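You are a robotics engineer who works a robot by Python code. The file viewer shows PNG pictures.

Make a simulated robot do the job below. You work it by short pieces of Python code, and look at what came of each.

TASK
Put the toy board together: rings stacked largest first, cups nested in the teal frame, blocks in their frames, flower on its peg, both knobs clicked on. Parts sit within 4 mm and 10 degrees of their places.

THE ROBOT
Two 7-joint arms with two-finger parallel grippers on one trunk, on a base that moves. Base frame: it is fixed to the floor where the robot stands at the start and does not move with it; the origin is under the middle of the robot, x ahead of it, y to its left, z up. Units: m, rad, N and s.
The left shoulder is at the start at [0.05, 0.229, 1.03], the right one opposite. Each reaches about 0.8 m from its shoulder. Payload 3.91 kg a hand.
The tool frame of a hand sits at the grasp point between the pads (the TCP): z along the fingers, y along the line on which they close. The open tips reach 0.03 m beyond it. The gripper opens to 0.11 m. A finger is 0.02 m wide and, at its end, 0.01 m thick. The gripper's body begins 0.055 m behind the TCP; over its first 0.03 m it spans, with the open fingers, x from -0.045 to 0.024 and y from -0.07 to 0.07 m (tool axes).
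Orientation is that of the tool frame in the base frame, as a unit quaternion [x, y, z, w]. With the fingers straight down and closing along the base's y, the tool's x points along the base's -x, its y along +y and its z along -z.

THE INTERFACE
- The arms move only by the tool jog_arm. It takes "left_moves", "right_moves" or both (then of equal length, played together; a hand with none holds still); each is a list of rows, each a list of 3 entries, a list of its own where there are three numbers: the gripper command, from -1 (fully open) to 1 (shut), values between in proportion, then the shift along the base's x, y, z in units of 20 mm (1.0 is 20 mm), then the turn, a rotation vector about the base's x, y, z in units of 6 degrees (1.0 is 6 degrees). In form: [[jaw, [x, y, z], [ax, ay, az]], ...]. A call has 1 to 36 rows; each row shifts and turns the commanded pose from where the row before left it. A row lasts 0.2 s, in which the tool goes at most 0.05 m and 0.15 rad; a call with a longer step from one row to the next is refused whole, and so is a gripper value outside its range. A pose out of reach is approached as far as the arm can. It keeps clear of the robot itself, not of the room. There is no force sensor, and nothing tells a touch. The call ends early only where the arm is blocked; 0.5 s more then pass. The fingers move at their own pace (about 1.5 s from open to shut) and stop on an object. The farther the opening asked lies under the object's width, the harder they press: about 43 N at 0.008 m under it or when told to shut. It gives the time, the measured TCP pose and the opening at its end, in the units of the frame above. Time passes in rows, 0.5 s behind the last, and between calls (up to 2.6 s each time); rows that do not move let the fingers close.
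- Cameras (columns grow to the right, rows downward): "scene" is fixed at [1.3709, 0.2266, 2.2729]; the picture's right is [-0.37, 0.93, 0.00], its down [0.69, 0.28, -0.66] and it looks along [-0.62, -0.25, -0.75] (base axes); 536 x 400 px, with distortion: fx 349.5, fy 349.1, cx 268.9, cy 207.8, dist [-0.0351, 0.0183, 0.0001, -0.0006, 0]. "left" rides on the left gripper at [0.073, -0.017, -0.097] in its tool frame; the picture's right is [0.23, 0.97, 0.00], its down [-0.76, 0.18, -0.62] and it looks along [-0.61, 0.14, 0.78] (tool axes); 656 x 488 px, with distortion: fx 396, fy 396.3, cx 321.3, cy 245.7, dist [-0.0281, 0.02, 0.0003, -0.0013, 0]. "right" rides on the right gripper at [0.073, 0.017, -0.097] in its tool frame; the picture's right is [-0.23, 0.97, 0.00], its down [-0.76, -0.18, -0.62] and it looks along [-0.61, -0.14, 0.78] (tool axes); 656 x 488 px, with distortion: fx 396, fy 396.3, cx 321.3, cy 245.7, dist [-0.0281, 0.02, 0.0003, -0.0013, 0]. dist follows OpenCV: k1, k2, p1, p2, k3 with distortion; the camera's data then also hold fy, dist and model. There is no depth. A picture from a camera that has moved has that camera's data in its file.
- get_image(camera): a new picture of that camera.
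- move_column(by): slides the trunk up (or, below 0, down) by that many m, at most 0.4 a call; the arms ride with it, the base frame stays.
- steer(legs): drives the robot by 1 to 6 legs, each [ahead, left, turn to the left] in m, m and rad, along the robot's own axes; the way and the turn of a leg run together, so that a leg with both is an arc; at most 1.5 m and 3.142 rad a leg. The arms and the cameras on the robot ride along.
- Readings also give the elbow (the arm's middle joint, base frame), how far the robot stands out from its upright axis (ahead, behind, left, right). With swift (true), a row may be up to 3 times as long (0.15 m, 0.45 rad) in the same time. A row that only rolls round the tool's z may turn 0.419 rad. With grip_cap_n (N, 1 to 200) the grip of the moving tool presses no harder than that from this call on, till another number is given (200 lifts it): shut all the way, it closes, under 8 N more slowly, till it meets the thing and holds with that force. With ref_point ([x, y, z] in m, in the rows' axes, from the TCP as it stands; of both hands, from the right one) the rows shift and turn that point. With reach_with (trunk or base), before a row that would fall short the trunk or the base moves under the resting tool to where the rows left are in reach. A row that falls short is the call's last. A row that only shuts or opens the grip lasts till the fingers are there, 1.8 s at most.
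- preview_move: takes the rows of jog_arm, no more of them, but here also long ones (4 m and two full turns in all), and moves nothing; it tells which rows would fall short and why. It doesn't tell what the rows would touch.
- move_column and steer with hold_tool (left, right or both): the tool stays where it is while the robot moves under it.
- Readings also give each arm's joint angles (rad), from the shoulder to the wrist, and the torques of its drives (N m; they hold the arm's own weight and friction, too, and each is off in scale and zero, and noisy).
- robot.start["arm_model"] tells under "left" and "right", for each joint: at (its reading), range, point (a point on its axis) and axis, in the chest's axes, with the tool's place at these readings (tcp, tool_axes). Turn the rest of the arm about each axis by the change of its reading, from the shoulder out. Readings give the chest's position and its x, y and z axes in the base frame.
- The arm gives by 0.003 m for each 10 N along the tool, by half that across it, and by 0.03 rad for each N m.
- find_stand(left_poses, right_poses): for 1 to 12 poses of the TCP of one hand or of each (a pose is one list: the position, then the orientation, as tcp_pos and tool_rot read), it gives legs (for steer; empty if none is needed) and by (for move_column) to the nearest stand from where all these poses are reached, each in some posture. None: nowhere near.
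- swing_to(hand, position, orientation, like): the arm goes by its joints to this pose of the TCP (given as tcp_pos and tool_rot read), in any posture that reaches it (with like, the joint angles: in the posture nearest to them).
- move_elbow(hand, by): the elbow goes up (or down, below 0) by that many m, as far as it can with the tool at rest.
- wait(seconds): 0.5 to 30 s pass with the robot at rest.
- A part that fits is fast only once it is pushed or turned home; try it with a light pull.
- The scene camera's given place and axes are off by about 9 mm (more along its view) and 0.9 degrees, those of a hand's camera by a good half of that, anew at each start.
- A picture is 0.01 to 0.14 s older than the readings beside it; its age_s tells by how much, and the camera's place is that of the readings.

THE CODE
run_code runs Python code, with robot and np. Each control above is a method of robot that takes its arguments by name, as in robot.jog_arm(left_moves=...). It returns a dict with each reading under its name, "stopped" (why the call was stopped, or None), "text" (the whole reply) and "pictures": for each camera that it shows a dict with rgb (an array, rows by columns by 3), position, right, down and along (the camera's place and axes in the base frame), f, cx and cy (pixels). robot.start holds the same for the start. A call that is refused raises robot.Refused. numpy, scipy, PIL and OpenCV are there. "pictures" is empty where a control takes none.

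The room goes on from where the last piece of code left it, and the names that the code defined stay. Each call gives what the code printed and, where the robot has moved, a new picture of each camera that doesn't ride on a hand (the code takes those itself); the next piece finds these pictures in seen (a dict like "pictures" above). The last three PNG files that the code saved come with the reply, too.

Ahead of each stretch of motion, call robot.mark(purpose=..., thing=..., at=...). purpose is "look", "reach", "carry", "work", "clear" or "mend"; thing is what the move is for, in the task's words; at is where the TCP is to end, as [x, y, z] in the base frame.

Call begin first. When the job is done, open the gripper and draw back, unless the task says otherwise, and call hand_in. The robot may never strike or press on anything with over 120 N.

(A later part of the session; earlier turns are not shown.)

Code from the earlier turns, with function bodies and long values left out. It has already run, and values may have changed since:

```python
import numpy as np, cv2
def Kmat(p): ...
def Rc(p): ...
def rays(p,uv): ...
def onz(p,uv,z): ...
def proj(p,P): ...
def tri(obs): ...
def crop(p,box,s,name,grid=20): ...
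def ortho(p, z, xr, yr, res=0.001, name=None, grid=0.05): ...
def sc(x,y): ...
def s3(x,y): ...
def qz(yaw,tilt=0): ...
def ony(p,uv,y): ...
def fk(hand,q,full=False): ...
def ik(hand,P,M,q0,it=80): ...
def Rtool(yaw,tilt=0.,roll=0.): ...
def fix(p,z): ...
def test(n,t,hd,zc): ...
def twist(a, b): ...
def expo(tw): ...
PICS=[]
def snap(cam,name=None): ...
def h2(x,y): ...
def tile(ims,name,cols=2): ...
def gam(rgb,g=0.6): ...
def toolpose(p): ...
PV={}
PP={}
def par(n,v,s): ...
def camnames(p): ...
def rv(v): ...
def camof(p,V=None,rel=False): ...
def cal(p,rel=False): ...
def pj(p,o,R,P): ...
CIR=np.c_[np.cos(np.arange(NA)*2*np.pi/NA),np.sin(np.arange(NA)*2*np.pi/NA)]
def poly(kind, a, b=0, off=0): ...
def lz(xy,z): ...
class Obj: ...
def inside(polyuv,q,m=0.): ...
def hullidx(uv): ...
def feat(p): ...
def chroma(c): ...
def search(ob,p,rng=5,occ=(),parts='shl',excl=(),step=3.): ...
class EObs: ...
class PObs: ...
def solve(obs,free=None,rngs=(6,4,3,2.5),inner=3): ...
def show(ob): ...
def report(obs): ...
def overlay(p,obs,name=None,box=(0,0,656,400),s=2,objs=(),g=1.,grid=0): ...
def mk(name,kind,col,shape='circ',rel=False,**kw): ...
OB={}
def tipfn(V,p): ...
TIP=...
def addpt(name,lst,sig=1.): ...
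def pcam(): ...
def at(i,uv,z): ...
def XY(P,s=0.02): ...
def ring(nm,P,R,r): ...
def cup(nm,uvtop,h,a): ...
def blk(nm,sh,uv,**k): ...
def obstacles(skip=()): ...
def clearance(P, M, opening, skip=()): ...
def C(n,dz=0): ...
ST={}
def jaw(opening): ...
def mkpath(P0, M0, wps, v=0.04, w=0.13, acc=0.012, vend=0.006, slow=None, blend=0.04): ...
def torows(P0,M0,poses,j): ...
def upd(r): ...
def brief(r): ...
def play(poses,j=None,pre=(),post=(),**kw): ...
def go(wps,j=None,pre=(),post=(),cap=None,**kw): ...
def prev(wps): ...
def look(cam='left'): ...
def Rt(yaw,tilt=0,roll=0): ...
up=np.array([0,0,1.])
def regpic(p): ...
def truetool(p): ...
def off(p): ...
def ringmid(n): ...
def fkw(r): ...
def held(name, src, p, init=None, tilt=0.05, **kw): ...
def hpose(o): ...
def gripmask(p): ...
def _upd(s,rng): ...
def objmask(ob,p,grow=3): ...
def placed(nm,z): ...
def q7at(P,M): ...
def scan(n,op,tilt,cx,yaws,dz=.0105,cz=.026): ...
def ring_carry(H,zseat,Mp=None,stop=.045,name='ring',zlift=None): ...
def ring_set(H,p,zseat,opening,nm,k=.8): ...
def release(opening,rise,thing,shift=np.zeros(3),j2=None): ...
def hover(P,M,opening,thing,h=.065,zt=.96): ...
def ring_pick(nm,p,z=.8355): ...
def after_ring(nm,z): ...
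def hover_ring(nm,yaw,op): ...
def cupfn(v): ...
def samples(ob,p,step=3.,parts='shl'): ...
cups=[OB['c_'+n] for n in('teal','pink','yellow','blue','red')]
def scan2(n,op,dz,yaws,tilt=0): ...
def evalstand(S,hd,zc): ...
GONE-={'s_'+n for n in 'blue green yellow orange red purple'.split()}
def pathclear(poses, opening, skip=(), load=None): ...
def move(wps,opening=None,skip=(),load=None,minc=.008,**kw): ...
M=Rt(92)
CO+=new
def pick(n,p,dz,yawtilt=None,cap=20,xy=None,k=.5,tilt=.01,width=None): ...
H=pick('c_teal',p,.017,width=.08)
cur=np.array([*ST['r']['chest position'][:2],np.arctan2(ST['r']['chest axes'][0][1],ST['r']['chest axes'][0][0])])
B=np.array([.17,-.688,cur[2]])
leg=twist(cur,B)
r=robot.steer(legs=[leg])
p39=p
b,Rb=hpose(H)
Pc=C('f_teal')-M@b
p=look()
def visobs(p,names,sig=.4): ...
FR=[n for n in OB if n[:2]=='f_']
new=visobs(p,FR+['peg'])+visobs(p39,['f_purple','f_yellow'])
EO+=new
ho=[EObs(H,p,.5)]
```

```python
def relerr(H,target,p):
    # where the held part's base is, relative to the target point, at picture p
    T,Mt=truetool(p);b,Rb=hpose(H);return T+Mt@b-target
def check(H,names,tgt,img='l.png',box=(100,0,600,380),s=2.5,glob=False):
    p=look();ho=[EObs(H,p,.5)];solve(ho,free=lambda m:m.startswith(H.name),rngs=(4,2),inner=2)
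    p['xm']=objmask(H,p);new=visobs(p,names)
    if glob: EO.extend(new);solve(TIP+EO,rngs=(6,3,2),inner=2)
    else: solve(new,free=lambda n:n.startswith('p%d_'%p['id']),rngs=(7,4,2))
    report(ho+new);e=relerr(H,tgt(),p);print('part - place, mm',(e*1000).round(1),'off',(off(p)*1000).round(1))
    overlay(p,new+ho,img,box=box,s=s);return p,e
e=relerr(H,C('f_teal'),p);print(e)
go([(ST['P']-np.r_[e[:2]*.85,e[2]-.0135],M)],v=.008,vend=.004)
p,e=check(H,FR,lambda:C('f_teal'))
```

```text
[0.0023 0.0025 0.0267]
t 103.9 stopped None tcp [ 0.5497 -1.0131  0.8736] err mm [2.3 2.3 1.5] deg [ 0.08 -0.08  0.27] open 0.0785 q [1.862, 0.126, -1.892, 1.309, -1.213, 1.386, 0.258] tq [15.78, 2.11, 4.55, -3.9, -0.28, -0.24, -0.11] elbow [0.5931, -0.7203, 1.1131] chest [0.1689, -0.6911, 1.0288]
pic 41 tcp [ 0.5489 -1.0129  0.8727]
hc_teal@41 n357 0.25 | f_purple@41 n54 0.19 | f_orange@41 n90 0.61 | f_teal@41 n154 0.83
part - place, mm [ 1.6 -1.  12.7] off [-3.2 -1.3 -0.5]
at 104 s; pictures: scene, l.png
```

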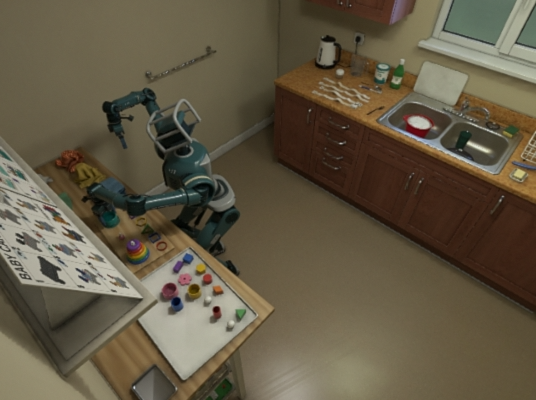

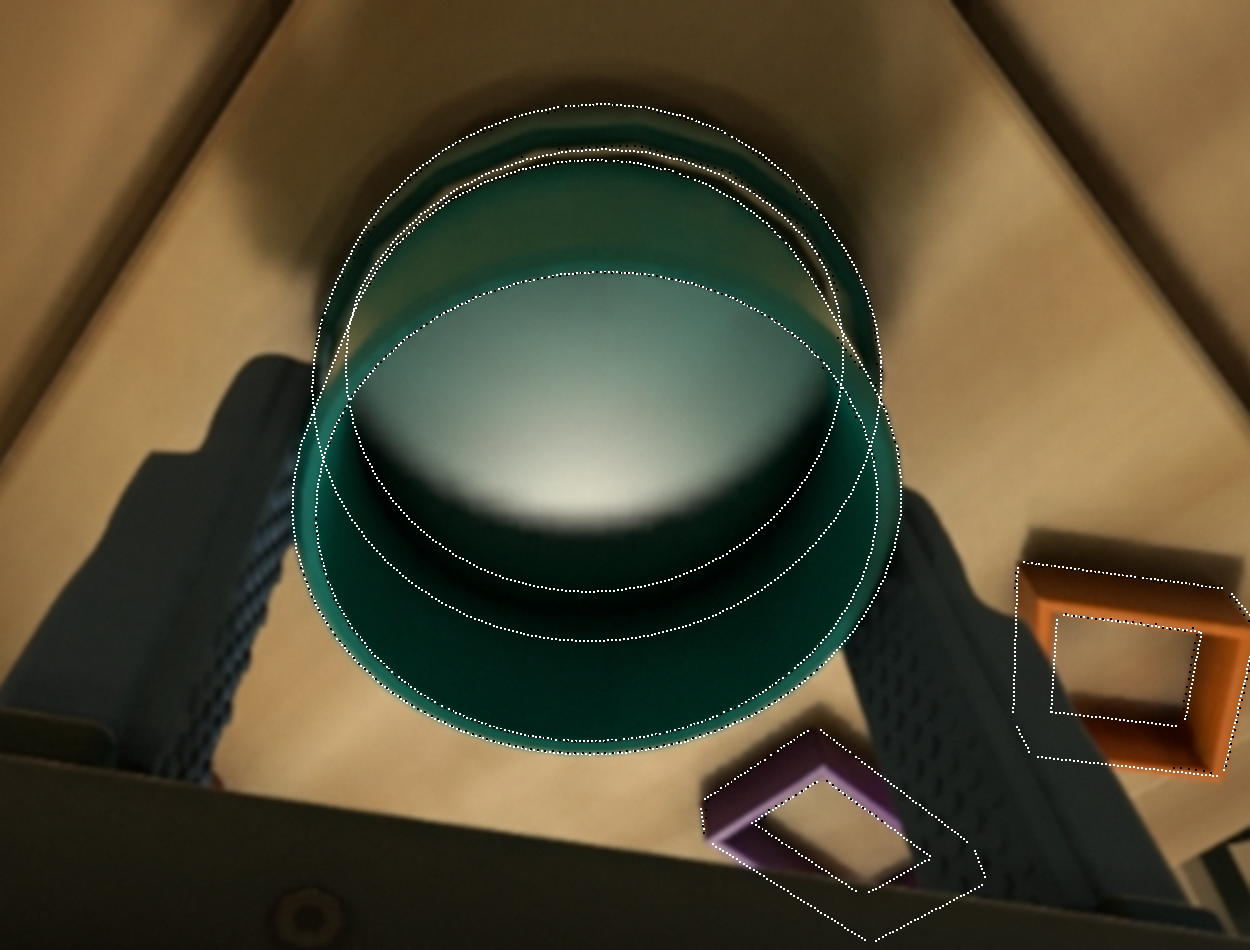

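```python
Pn=ST['P']-np.r_[e[:2]*.7,e[2]]
go([(Pn+up*.009,M),(Pn,M)],v=.005,vend=.003,blend=.002)
p,e=check(H,FR,lambda:C('f_teal'),img='r.png')
assert e[2]<.004
release(.094,.07,'largest cup (teal)')
p=look()
def cupobj(name,src,xy,z):
    o=Obj(name,'custom',dict(OB[src].names),OB[src].col);o.fn=cupfn
    o.names.update(x=par(name+'.x',xy[0],.005),y=par(name+'.y',xy[1],.005),z=par(name+'.z',z,.002));OB[name]=o;return o
S=cupobj('n_teal','c_teal',C('f_teal'),PV['zb'])
# frames with a chamfered inner top
par('fh',.012,.003);par('fh2',.008,.003);par('ft',.0012,.001);par('fwid',.004,.001)
def framefn(sh):
    def f(v):
        b=v.get('b',0);O=poly(sh,v['a'],b,v['w']);T=poly(sh,v['a'],b,v['w']-v['t']);I=poly(sh,v['a'],b)
        return [lz(O,0),lz(O,v['h']),lz(I,0),lz(I,v['h2']),lz(T,v['h'])],[[0,1]],[2,3,4],[]
    return f
for n in FR: o=OB[n];o.kind='custom';o.fn=framefn(o.shape);o.names.update(h2='fh2',t='ft')
new=[EObs(S,p,.5)]+visobs(p,['f_orange','f_purple','f_yellow','peg']);EO+=new
solve(TIP+EO,rngs=(4,3,2),inner=2);report(new);pcam();show(S);[show(OB[n]) for n in FR+['peg','cone']]
overlay(p,new,'l.png',box=(0,0,656,400),s=2.2,objs=[OB['f_teal']])
```

```text
t 104.8 stopped None tcp [ 0.5483 -1.0105  0.8617] err mm [2.  4.3 2.3] deg [-0.    0.16  0.43] open 0.0785 q [1.845, 0.133, -1.902, 1.328, -1.229, 1.361, 0.271] tq [14.9, 2.07, 3.8, -3.73, -0.31, 0.0, -0.12] elbow [0.5972, -0.7196, 1.1088] chest [0.1688, -0.691, 1.0288]
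pic 42 tcp [ 0.5475 -1.0108  0.8622]
hc_teal@42 n336 0.25 | f_purple@42 n44 0.24 | f_orange@42 n95 0.98 | f_teal@42 n157 0.54
part - place, mm [0.2 0.8 1.3] off [-3.1 -2.6 -1.7]
t 106.5 stopped None tcp [ 0.547  -1.0087  0.9277] err mm [ 0.7  6.1 -1.7] deg [-0.    0.16  0.43] open 0.0939 q [1.943, 0.143, -1.829, 1.304, -1.161, 1.482, 0.251] tq [16.05, 1.11, 4.75, -4.57, -0.22, -0.16, -0.18] elbow [0.5893, -0.7114, 1.1381] chest [0.169, -0.691, 1.0287]
pic 43 tcp [ 0.5471 -1.0073  0.9279]
n_teal@43 n332 0.45 | f_orange@43 n97 0.32 | f_purple@43 n108 0.54 | f_yellow@43 n72 0.52 | peg@43 n30 0.27
L [-5.2204 -1.5915  0.8931 -5.2564  0.3229  1.5728] [0.2071 0.7946 1.0098 1.2361 1.0477 1.0127]
R [-1.9096  1.875  10.1906 -0.5676 -8.032  -1.5515] [0.3269 0.8188 1.0064 1.7558 1.8859 1.3161]
ztip 0.029678908694547156 0.009556679023486215 {'sM_0': np.float64(-0.2), 'sM_1': np.float64(1.8), 'sM_2': np.float64(-0.6), 'sA_0': 0.0, 'sA_1': 0.0, 'sA_2': 0.0, 'sB_0': np.float64(-0.6), 'sB_1': np.float64(-1.9), 'sB_2': np.float64(2.3)}
n_teal    x=548.2(0.6) y=-1010.5(1.1) z=813.7(1.9) h=28.7(2.0) a=41.6(0.6) w=2.9(0.2)
f_red     x=588.9(0.3) y=-663.5(0.3) a=22.3(0.1) z=813.2(1.3) h=12.1(0.2) w=3.6(0.1) h2=9.5(0.2) t=1.2(1.0)
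f_blue    x=556.5(0.3) y=-727.9(0.3) a=20.6(0.1) yaw=-26.7(0.3) z=813.2(1.3) h=12.1(0.2) w=3.6(0.1) h2=9.5(0.2) t=1.2(1.0)
f_green   x=523.9(0.3) y=-792.3(0.4) a=15.4(0.1) yaw=-26.9(0.3) z=813.2(1.3) h=12.1(0.2) w=3.6(0.1) h2=9.5(0.2) t=1.2(1.0)
f_yellow  x=491.4(0.4) y=-856.9(0.4) a=22.8(0.1) yaw=-26.9(0.5) z=813.2(1.3) h=12.1(0.2) w=3.6(0.1) h2=9.5(0.2) t=1.2(1.0)
f_purple  x=458.9(0.4) y=-921.0(0.5) a=27.4(0.1) b=13.5(0.1) yaw=-26.9(0.2) z=813.2(1.3) h=12.1(0.2) w=3.6(0.1) h2=9.5(0.2) t=1.2(1.0)
f_orange  x=426.4(0.5) y=-985.8(0.6) a=30.7(0.2) b=19.8(0.2) yaw=-26.4(0.2) z=813.2(1.3) h=12.1(0.2) w=3.6(0.1) h2=9.5(0.2) t=1.2(1.0)
f_teal    x=548.9(0.5) y=-1013.5(0.6) a=41.6(0.1) z=813.2(1.3) h=12.1(0.2) w=3.6(0.1) h2=9.5(0.2) t=1.2(1.0)
peg       x=616.3(0.4) y=-890.3(0.4) z=813.2(1.3) r0=13.7(0.1) r1=13.7(0.1) r2=4.7(0.1) h=11.9(0.3) h2=37.4(0.4)
cone      x=679.5(0.3) y=-743.0(0.3) z=813.2(1.3) r0=22.0(0.1) r1=8.9(0.0) r2=4.8(0.0) h=106.1(0.6) h2=117.1(0.6)
at 106 s; pictures: scene, r.png, l.png
```

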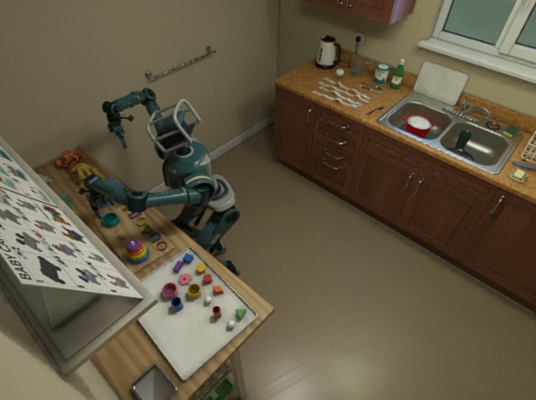

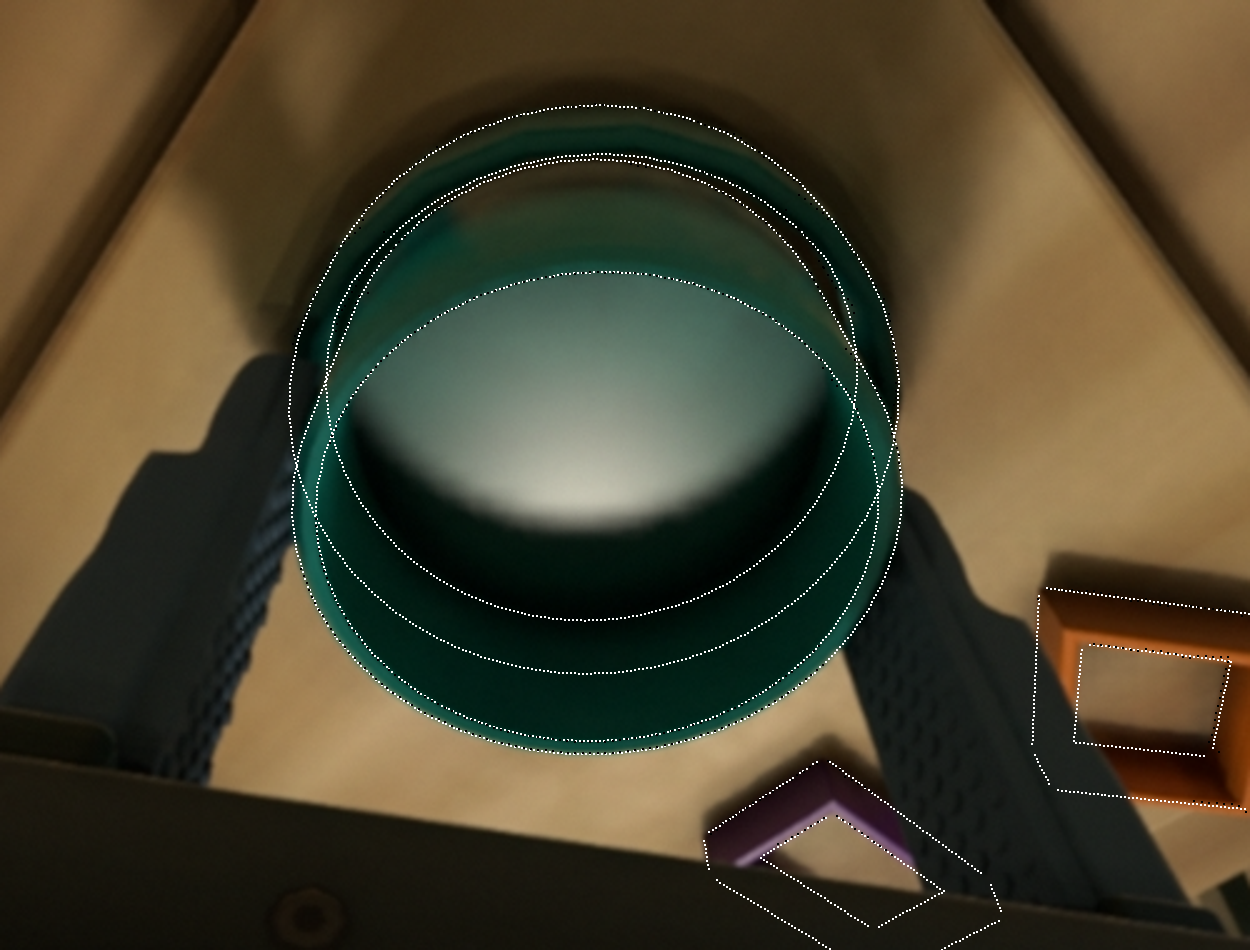

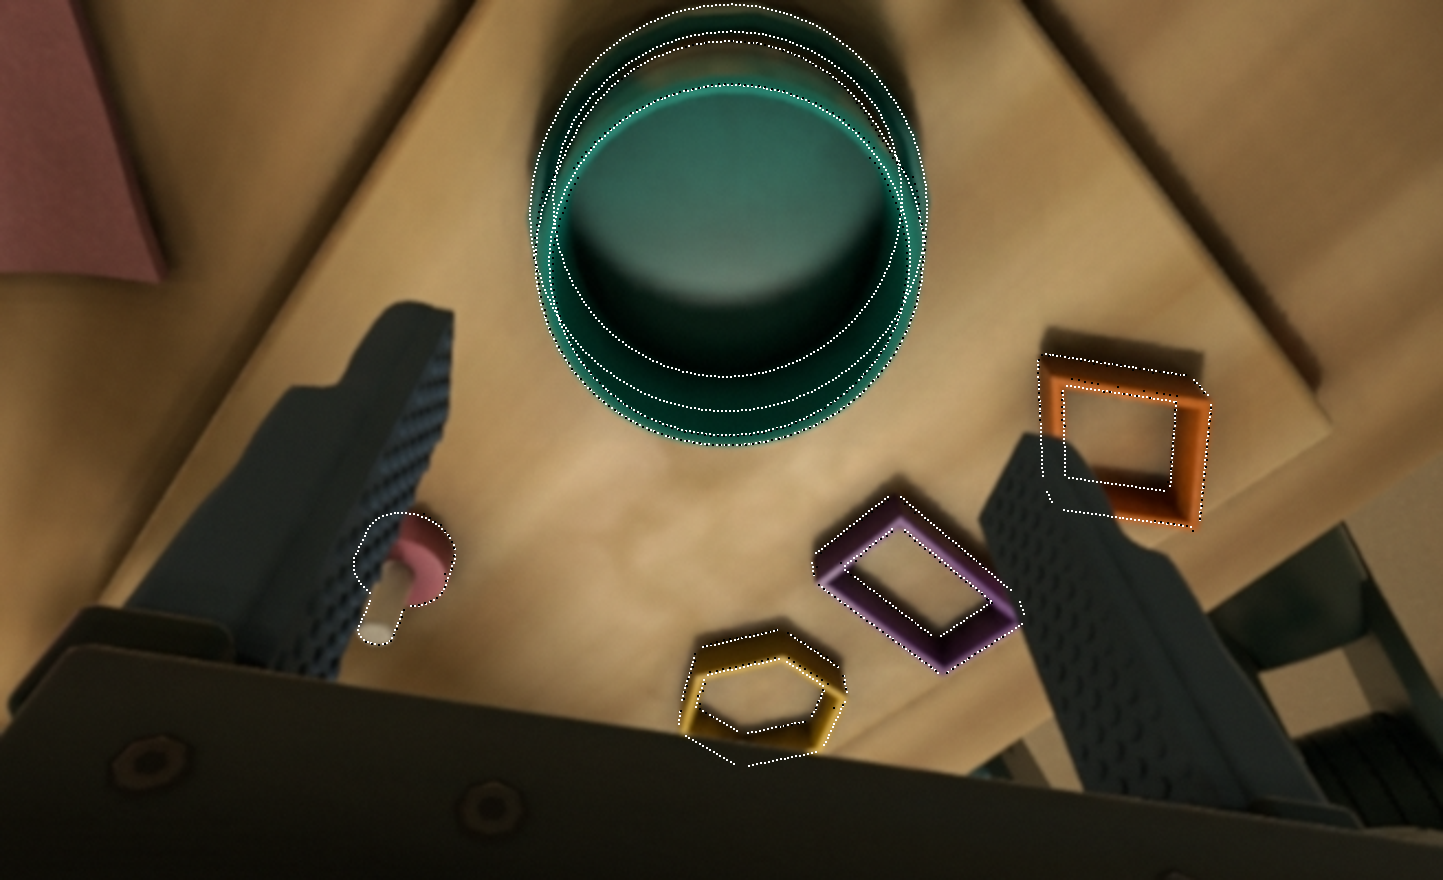

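```python
for c,a_,h_ in zip(cups,(.0399,.0342,.0285,.0228,.0171),(.034,.040,.046,.052,.058)):
    par(c.name+'.a',a_,.0002);par(c.name+'.h',h_,.0002 if c.name=='c_teal' else .001)
par('cw',.003,.0001);par('n_teal.z',.8135,.0005);PV['n_teal.y']=-1.0127
solve(TIP+EO,rngs=(4,3,2),inner=2);show(S);report(new);pcam()
overlay(p,new,'r.png',box=(200,0,480,240),s=4)
VIA=np.array([.80,-.80,.945])
M=Rt(90);P=C('c_pink',.033+.0293)
robot.mark(purpose='reach',thing='pink cup',at=P.tolist())
move([(VIA,M),(np.r_[P[:2],.955],M),(P+up*.05,M)],.082,blend=[.12,.04],minc=.02)
def hoverfit(n,p,others=(),img='l.png',keys=('x','y','yaw'),rngs=(12,7,4,2)):
    new=[EObs(OB[m],p,.5) for m in (n,)+tuple(others)]
    solve(new,free=lambda m:any(m==o+'.'+k for o in (n,)+tuple(others) for k in keys),rngs=rngs);report(new);[show(o.ob) for o in new];print('off',off(p))
    overlay(p,new,img,box=(0,0,656,400),s=2.2);return new
p=look();new=hoverfit('c_pink',p,['c_yellow'])
```

```text
n_teal    x=549.0(0.5) y=-1011.9(0.7) z=813.6(0.5) h=34.0(0.2) a=40.0(0.2) w=3.0(0.1)
n_teal@43 n325 0.21 | f_orange@43 n93 0.35 | f_purple@43 n104 0.28 | f_yellow@43 n74 0.62 | peg@43 n30 0.25
L [-5.259  -1.9193  1.1427 -5.9038  0.587   1.4638] [0.2069 0.5678 0.7096 1.2173 1.046  1.0107]
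R [-1.9519  1.5915 10.4884 -0.9076 -7.7269 -1.5091] [0.327  0.6233 0.7332 1.7525 1.8868 1.3148]
ztip 0.030052185514315693 0.009559781367987255 {'sM_0': np.float64(-0.3), 'sM_1': np.float64(1.7), 'sM_2': np.float64(-0.6), 'sA_0': 0.0, 'sA_1': 0.0, 'sA_2': 0.0, 'sB_0': np.float64(-0.6), 'sB_1': np.float64(-1.9), 'sB_2': np.float64(2.7)}
clear (0.0211, 's_purple', 10, 20)
t 111.1 stopped None tcp [ 0.7956 -0.4778  0.9147] err mm [-0.5  5.  -0.4] deg [ 0.16 -0.    0.16] open 0.0826 q [2.159, 1.6, -1.902, 1.588, -1.585, 1.829, -0.892] tq [7.42, -6.81, 5.01, -0.43, -0.25, -0.19, 0.0] elbow [0.5568, -0.3139, 1.0297] chest [0.1676, -0.6916, 1.0299]
pic 44 tcp [ 0.7956 -0.4774  0.9165]
c_pink@44 n306 0.38 | c_yellow@44 n140 0.24
c_pink    x=793.7(0.1) y=-482.0(0.1) z=802.8(1.2) h=40.0(0.4) a=34.2(0.2) w=3.0(0.1)
c_yellow  x=754.6(0.2) y=-375.8(0.2) z=802.8(1.2) h=46.0(0.4) a=28.5(0.4) w=3.0(0.1)
off [ 0.0011 -0.0048 -0.0014]
at 111 s; pictures: scene, r.png, l.png
```

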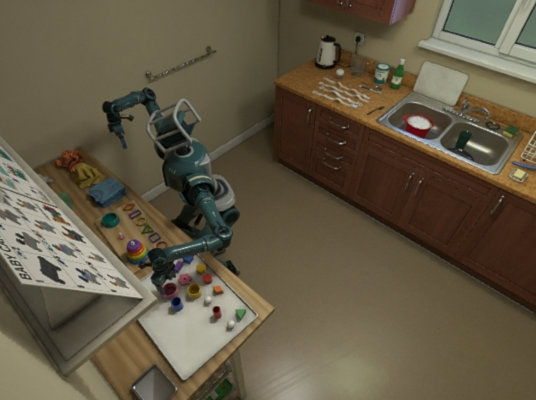

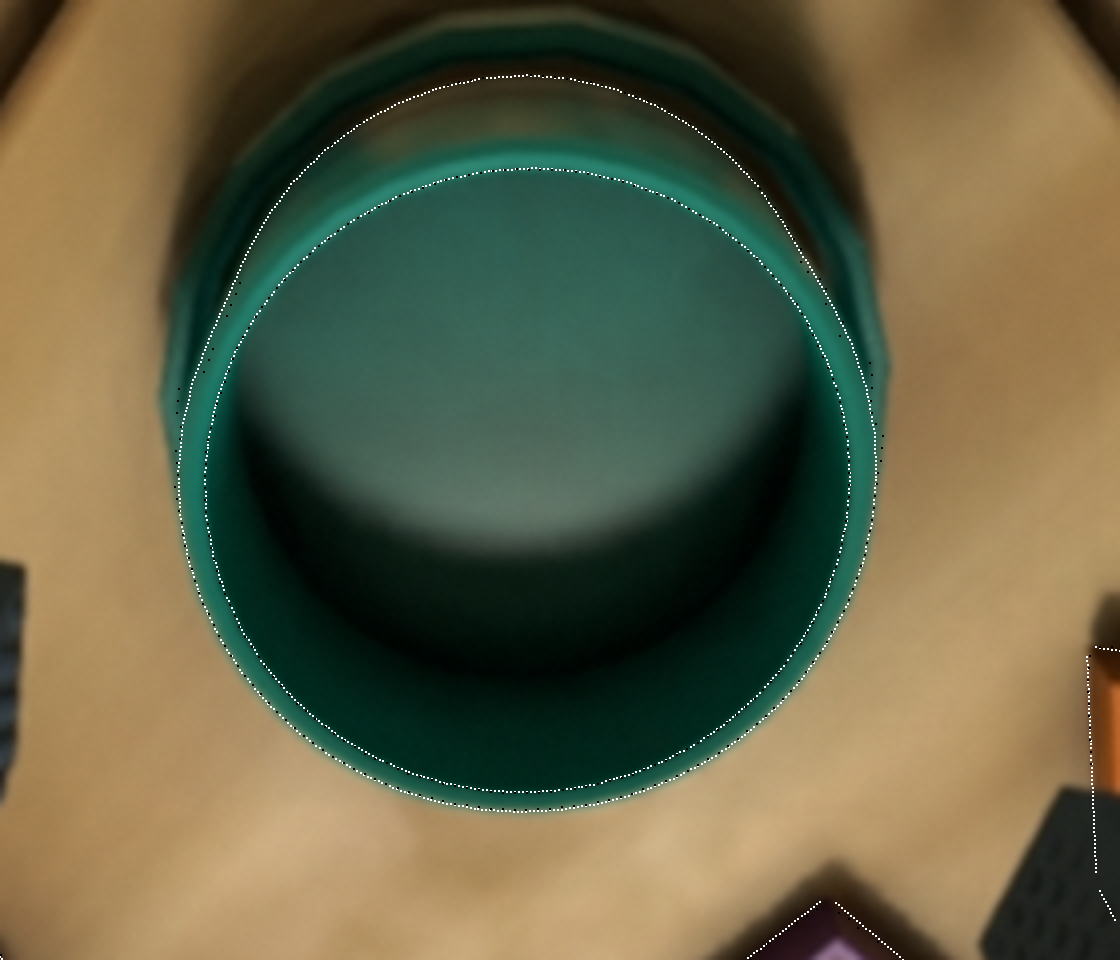

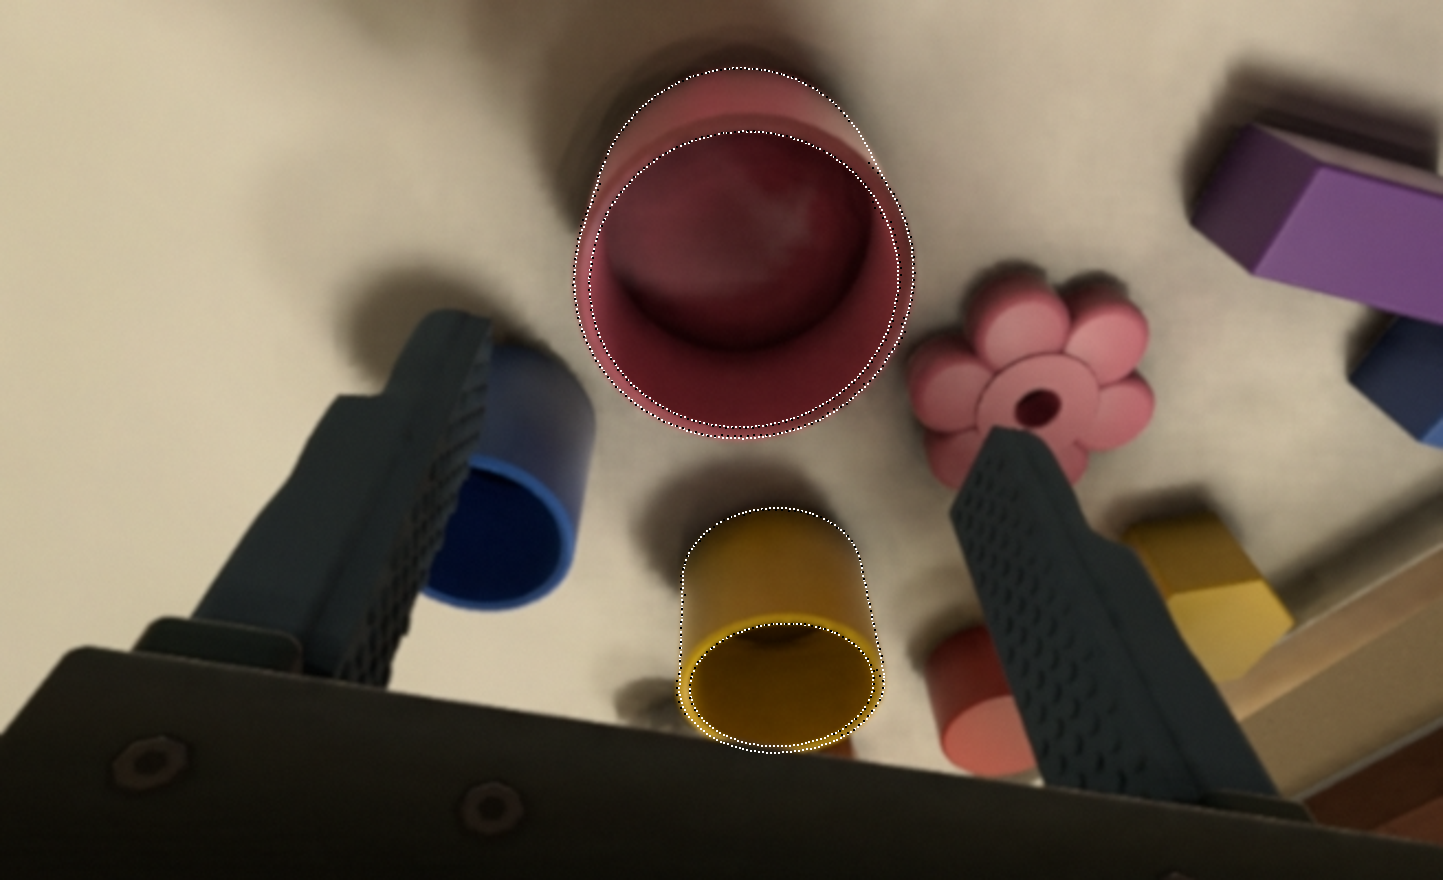

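```python
def rebase(d):
    d=np.array(d);ST['P']=ST['P']+d;PICS[-1]['cmd']=(ST['P'],ST['M'])
rebase([.0005,.0042,.0005])
EO+=new+[o for o in CO if o.ob.name!='c_teal' or o.p['id']==37]
solve(TIP+EO,rngs=(5,3,2),inner=2);pcam();[show(c) for c in cups];show(S);print(off(p))
H=pick('c_pink',p,.0318,width=.0684)
def cup_carry(H,tgt,ztop,name,R,h):
    # tgt: seat point; ztop: rim of the cup it goes into
    Mp=ST['M'];b,Rb=hpose(H);Pc=tgt-Mp@b;zc=ztop+b[2]
    robot.mark(purpose='carry',thing=name,at=Pc.tolist())
    zt=max(zc+.045,.875+b[2]+.01)
    move([(np.r_[ST['P'][:2],zt],Mp),(np.r_[VIA[:2],zt+.005],Mp),(np.r_[Pc[:2],zt],Mp),(np.r_[Pc[:2],zc+.012],Mp)],load=(R,b[2]-h,b[2]),blend=[.06,.12,.025],slow=(.02,.012))
cup_carry(H,C('n_teal',.003),C('n_teal',.034)[2],'pink cup',.0342,.04)
def rimobj(n):
    o=Obj(n+'_rim','custom',dict(OB[n].names),None);o.fn=lambda v:([lz(CIR*v['a'],v['h']),lz(CIR*(v['a']-v['w']),v['h'])],[],[],[0,1]);OB[o.name]=o;GONE.add(o.name);return o
rimobj('n_teal')
p,e=check(H,['n_teal_rim','f_orange','f_purple','f_yellow','peg'],lambda:C('n_teal',.003))
```

```text
L [-5.3808 -2.1797  1.2839 -6.2979  1.5004  0.7829] [0.1952 0.4185 0.4668 1.0819 0.9496 0.9073]
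R [-1.9766  1.336  10.7325 -1.378  -7.4888 -1.7628] [0.3245 0.4814 0.5331 1.7334 1.8612 1.2988]
ztip 0.03035832407734535 0.00956529325987557 {'sM_0': np.float64(-0.4), 'sM_1': np.float64(1.6), 'sM_2': np.float64(-0.6), 'sA_0': 0.0, 'sA_1': 0.0, 'sA_2': 0.0, 'sB_0': np.float64(0.4), 'sB_1': np.float64(-1.6), 'sB_2': np.float64(1.4)}
c_teal    x=734.7(0.5) y=-559.7(0.5) z=802.8(0.4) h=34.0(0.2) a=39.9(0.1) w=2.9(0.1)
c_pink    x=795.4(0.4) y=-482.6(0.4) z=802.8(0.4) h=39.9(0.4) a=34.2(0.1) w=2.9(0.1)
c_yellow  x=756.6(0.5) y=-376.7(0.5) z=802.8(0.4) h=45.8(0.3) a=28.5(0.1) w=2.9(0.1)
c_blue    x=843.5(0.5) y=-416.5(0.4) z=802.8(0.4) h=51.6(0.7) a=22.9(0.2) w=2.9(0.1)
c_red     x=812.8(0.5) y=-232.0(0.6) z=802.8(0.4) h=58.0(0.4) a=17.2(0.1) w=2.9(0.1)
n_teal    x=549.1(0.5) y=-1011.9(0.6) z=813.6(0.4) h=34.0(0.2) a=39.9(0.1) w=2.9(0.1)
[-0.0001 -0.0003 -0.0003]
clear (0.018, 'flower0', 4, 5)
t 113.6 stopped None tcp [ 0.7967 -0.4847  0.8647] err mm [ 1.3 -2.   0.9] deg [ 0.16 -0.    0.16] open 0.0682 q [2.058, 1.62, -1.96, 1.618, -1.59, 1.67, -0.878] tq [6.92, -5.77, 5.29, -0.98, -0.31, -0.24, -0.05] elbow [0.5568, -0.3082, 1.0235] chest [0.1676, -0.6915, 1.0299]
pic 45 tcp [ 0.7961 -0.4825  0.8649]
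hc_pink   x=1.2(0.2) y=0.3(0.2) z=-61.4(0.3) h=39.9(0.4) a=34.2(0.1) w=2.9(0.1) rx=0.1(0.3) ry=-0.1(0.3) yaw=-90.4(0.0)
hc_pink@45 n303 0.21
clear (0.0121, 'n_teal', 21, 22)
t 118.4 stopped None tcp [ 0.549  -1.0141  0.9205] err mm [-0.4 -1.  -0.5] deg [ 0.16 -0.    0.16] open 0.0681 q [1.881, 0.134, -1.773, 1.271, -1.229, 1.518, 0.215] tq [16.01, 1.3, 4.44, -4.04, -0.28, -0.26, -0.1] elbow [0.5959, -0.7175, 1.1234] chest [0.1676, -0.6916, 1.0294]
pic 46 tcp [ 0.5505 -1.0138  0.9216]
hc_pink@46 n325 0.26 | n_teal_rim@46 n153 0.37 | f_orange@46 n118 0.45 | f_purple@46 n42 0.19 | f_yellow@46 n59 0.55
part - place, mm [ 2.4 -1.4 43.3] off [-2.3  1.3 -0.3]
at 118 s; pictures: scene, r.png, l.png
```

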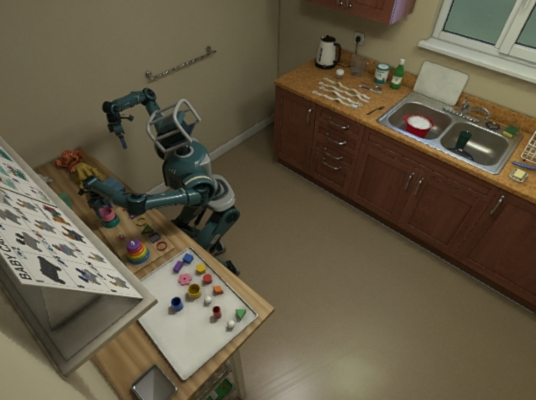

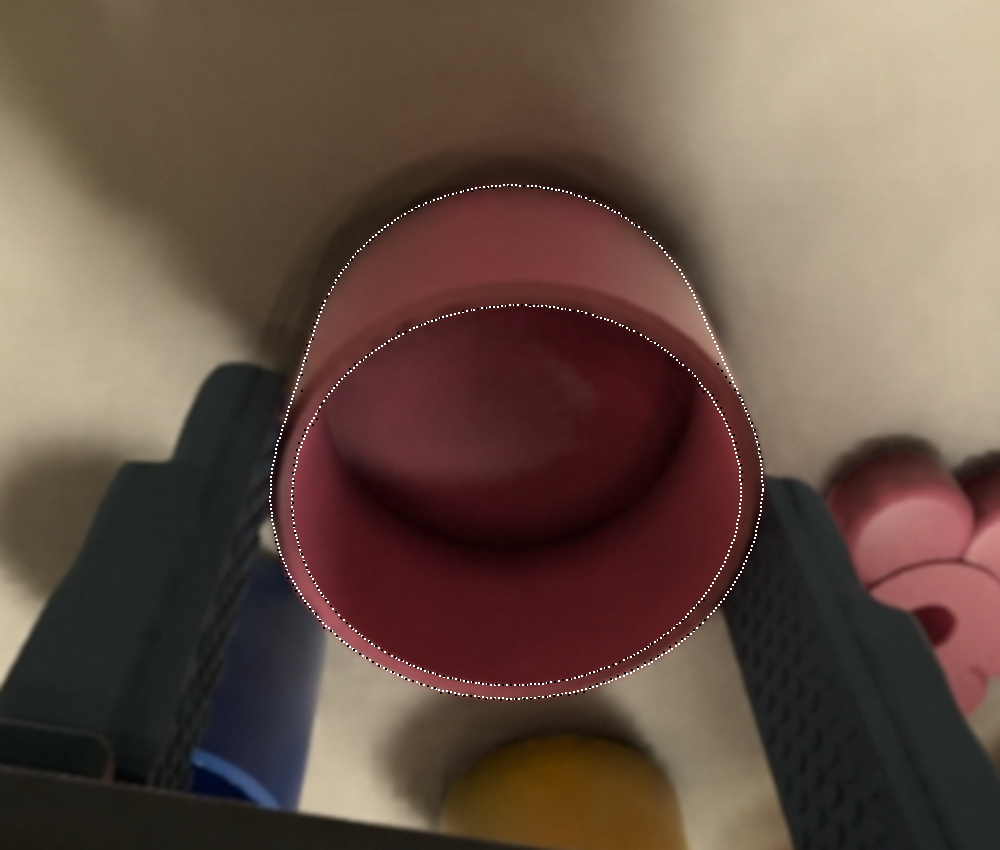

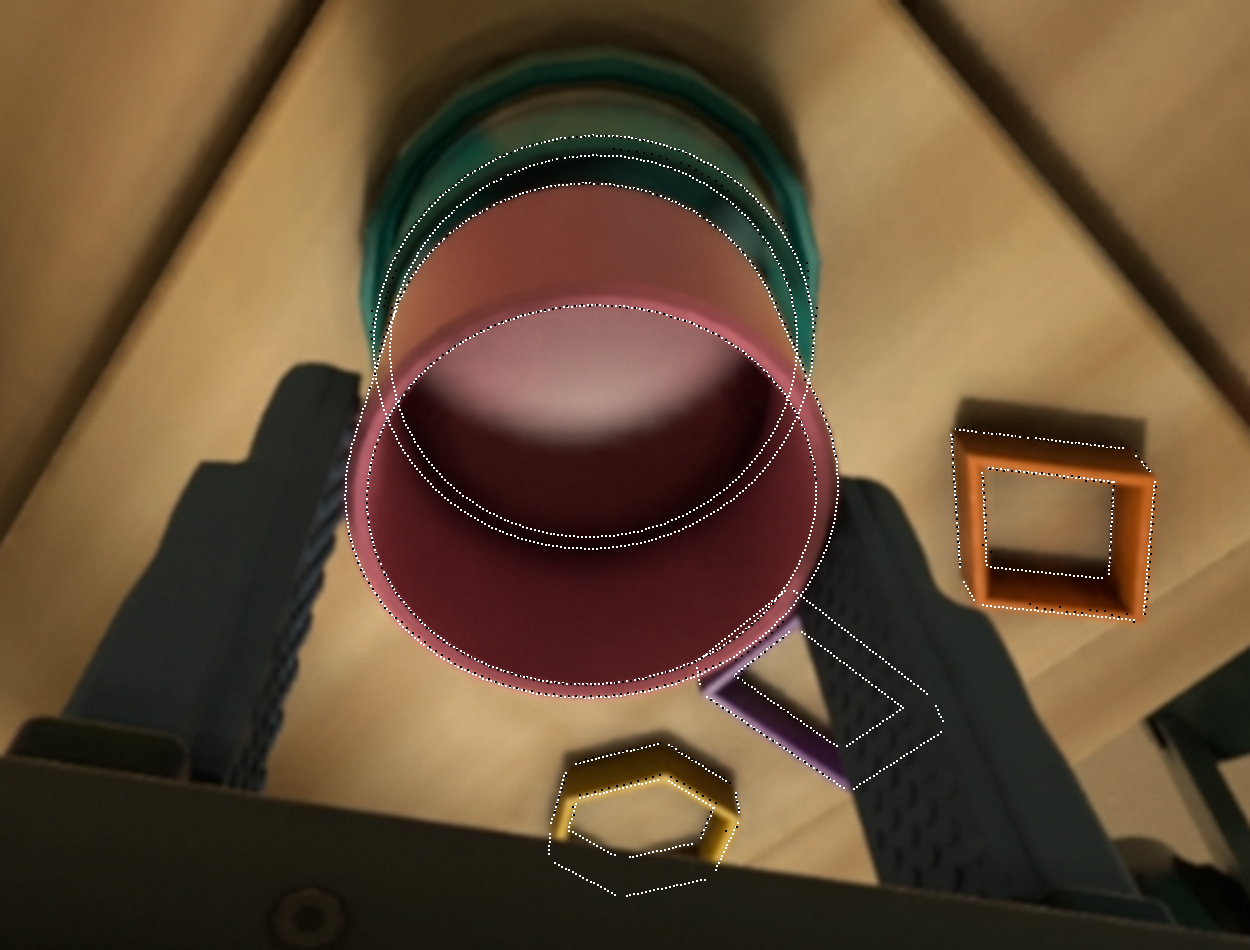

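```python
def step(e,z,k=.8,**kw):
    # move so that the part ends z above its place, most of the side error taken out first
    Mp=ST['M'];Pn=ST['P']-np.r_[e[:2]*k,e[2]-z];Pm=np.r_[Pn[:2],ST['P'][2]-.35*(ST['P'][2]-Pn[2])]
    a=dict(v=.007,vend=.004,blend=.002);a.update(kw)
    return go([(Pm,Mp),(Pn,Mp)],**a)
tg=lambda:np.r_[.7*C('n_teal')[:2]+.3*C('f_teal')[:2],PV['n_teal.z']+.003]
e=relerr(H,tg(),p);step(e,.027)
REF=['f_orange','f_purple','f_yellow','peg']
p,e=check(H,['n_teal_rim']+REF,tg)
```

```text
t 119.4 stopped None tcp [ 0.5488 -1.0136  0.9042] err mm [ 1.2 -1.3 -0.5] deg [ 0.16 -0.    0.16] open 0.0681 q [1.859, 0.136, -1.785, 1.29, -1.248, 1.491, 0.229] tq [15.86, 1.98, 4.64, -3.15, -0.28, -0.29, -0.03] elbow [0.5957, -0.7179, 1.1114] chest [0.1677, -0.6916, 1.0294]
pic 47 tcp [ 0.5496 -1.0125  0.9048]
hc_pink@47 n327 0.27 | n_teal_rim@47 n112 0.69 | f_orange@47 n118 0.38 | f_purple@47 n61 0.50 | f_yellow@47 n35 0.38
part - place, mm [ 1.3 -0.9 28. ] off [-3.2  2.2 -1.4]
at 119 s; pictures: scene, l.png
```

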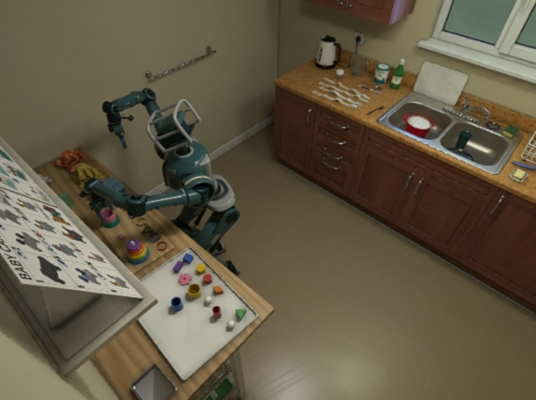

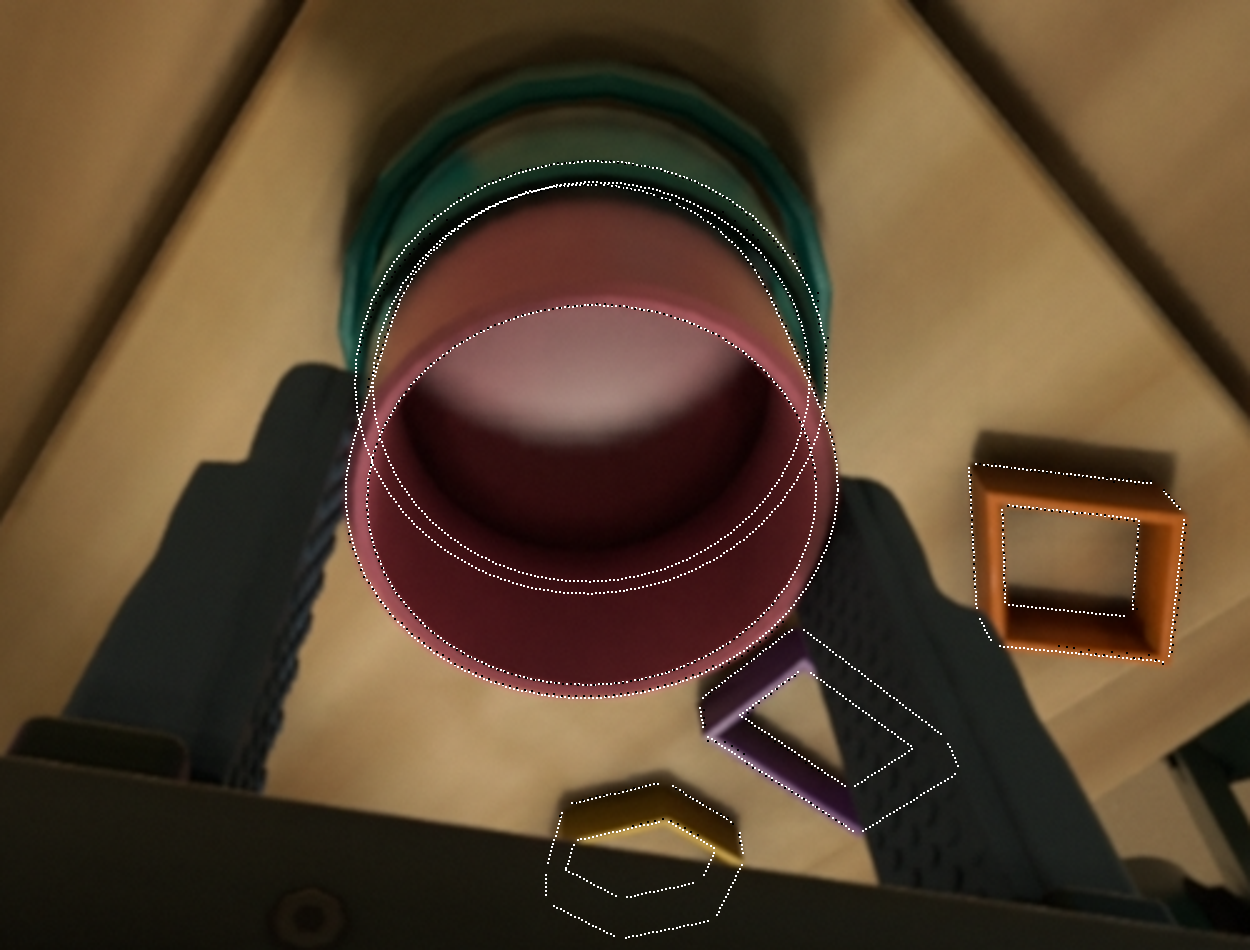

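```python
e[1]*=.3
step(e,.0,v=.009)
p,e=check(H,REF,tg,img='s.png');assert e[2]<.004
release(.080,.05,'pink cup')
def cup_after(nm,below,dz=.003):
    p=look();S=cupobj('n_'+nm,'c_'+nm,C(below),PV[below+'.z']+dz);PP[S.name+'.z']=(PV[S.name+'.z'],.001);R=rimobj(S.name)
    Ri=Obj(S.name+'_in','custom',dict(S.names),None);Ri.fn=lambda v:([lz(CIR*(v['a']-v['w']),v['h'])],[],[],[0])
    new=[EObs(Ri,p,.4)]+visobs(p,REF);p['xm']=None
    solve(new,free=lambda n:n.startswith('p%d_'%p['id']) or n.startswith(S.name),rngs=(5,3,2));new[0]=EObs(R,p,.4)
    solve(new,free=lambda n:n.startswith('p%d_'%p['id']) or n.startswith(S.name),rngs=(2,2));report(new);show(S);print('from frame centre',((C(S.name)-C('f_teal'))*1000).round(1))
    overlay(p,new,'r.png',box=(150,0,600,330),s=2.6)
def cup_reach(nm,yaw=90):
    n='c_'+nm;Mx=Rt(yaw);P=C(n,PV[n+'.h']-.0082+.0293);z=max(ST['P'][2],.955)
    robot.mark(purpose='reach',thing=nm+' cup',at=P.tolist())
    move([(np.r_[VIA[:2],z],ST['M']),(np.r_[P[:2],P[2]+.09],Mx),(P+up*.05,Mx)],2*PV[n+'.a']+.014,blend=[.12,.04],minc=.018)
    p=look();hoverfit(n,p);return p
cup_after('pink','n_teal')
p=cup_reach('yellow')
```

```text
t 120.4 stopped None tcp [ 0.5482 -1.0137  0.8817] err mm [ 1.7 -1.6  5. ] deg [ 0.08 -0.08  0.16] open 0.0681 q [1.82, 0.136, -1.806, 1.304, -1.278, 1.449, 0.239] tq [11.51, 0.51, 2.14, -2.25, -0.28, -0.37, -0.02] elbow [0.6004, -0.7208, 1.0986] chest [0.1675, -0.691, 1.0285]
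pic 48 tcp [ 0.5479 -1.0145  0.883 ]
hc_pink@48 n257 0.32 | f_orange@48 n112 0.32 | f_purple@48 n56 0.34
part - place, mm [-0.  -1.7  3.3] off [-2.9  2.8 -4.8]
t 121.9 stopped None tcp [ 0.5481 -1.0136  0.9269] err mm [ 1.6 -1.5  0.2] deg [0.   0.   0.16] open 0.0801 q [1.887, 0.134, -1.758, 1.274, -1.23, 1.529, 0.222] tq [15.99, 2.0, 4.49, -3.53, -0.24, -0.22, -0.07] elbow [0.5942, -0.7161, 1.1218] chest [0.1682, -0.6929, 1.0302]
pic 49 tcp [ 0.5488 -1.0141  0.9273]
n_pink_rim@49 n243 1.05 | f_orange@49 n101 0.28 | f_purple@49 n81 0.26 | f_yellow@49 n63 0.76 | peg@49 n15 0.12
n_pink    x=548.7(0.2) y=-1012.3(0.2) z=817.2(0.5) h=39.9(0.4) a=34.2(0.1) w=2.9(0.1)
from frame centre [-0.5  1.1  4.5]
clear (0.0281, 's_purple', 9, 22)
t 127.0 stopped None tcp [ 0.7591 -0.3773  0.9196] err mm [ 2.5 -0.6 -0.2] deg [-0.16  0.    0.16] open 0.071 q [1.785, 1.85, -1.471, 1.628, -1.614, 1.878, -1.114] tq [3.82, -3.21, 4.85, -0.52, -0.23, -0.2, -0.03] elbow [0.4924, -0.2695, 1.0232] chest [0.1678, -0.6924, 1.0326]
pic 50 tcp [ 0.759  -0.378   0.9214]
c_yellow@50 n241 0.55
c_yellow  x=756.2(0.1) y=-377.5(0.2) z=802.8(0.4) h=45.8(0.3) a=28.5(0.1) w=2.9(0.1)
off [-0.0026  0.0022 -0.0016]
at 127 s; pictures: scene, s.png, r.png, l.png
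```

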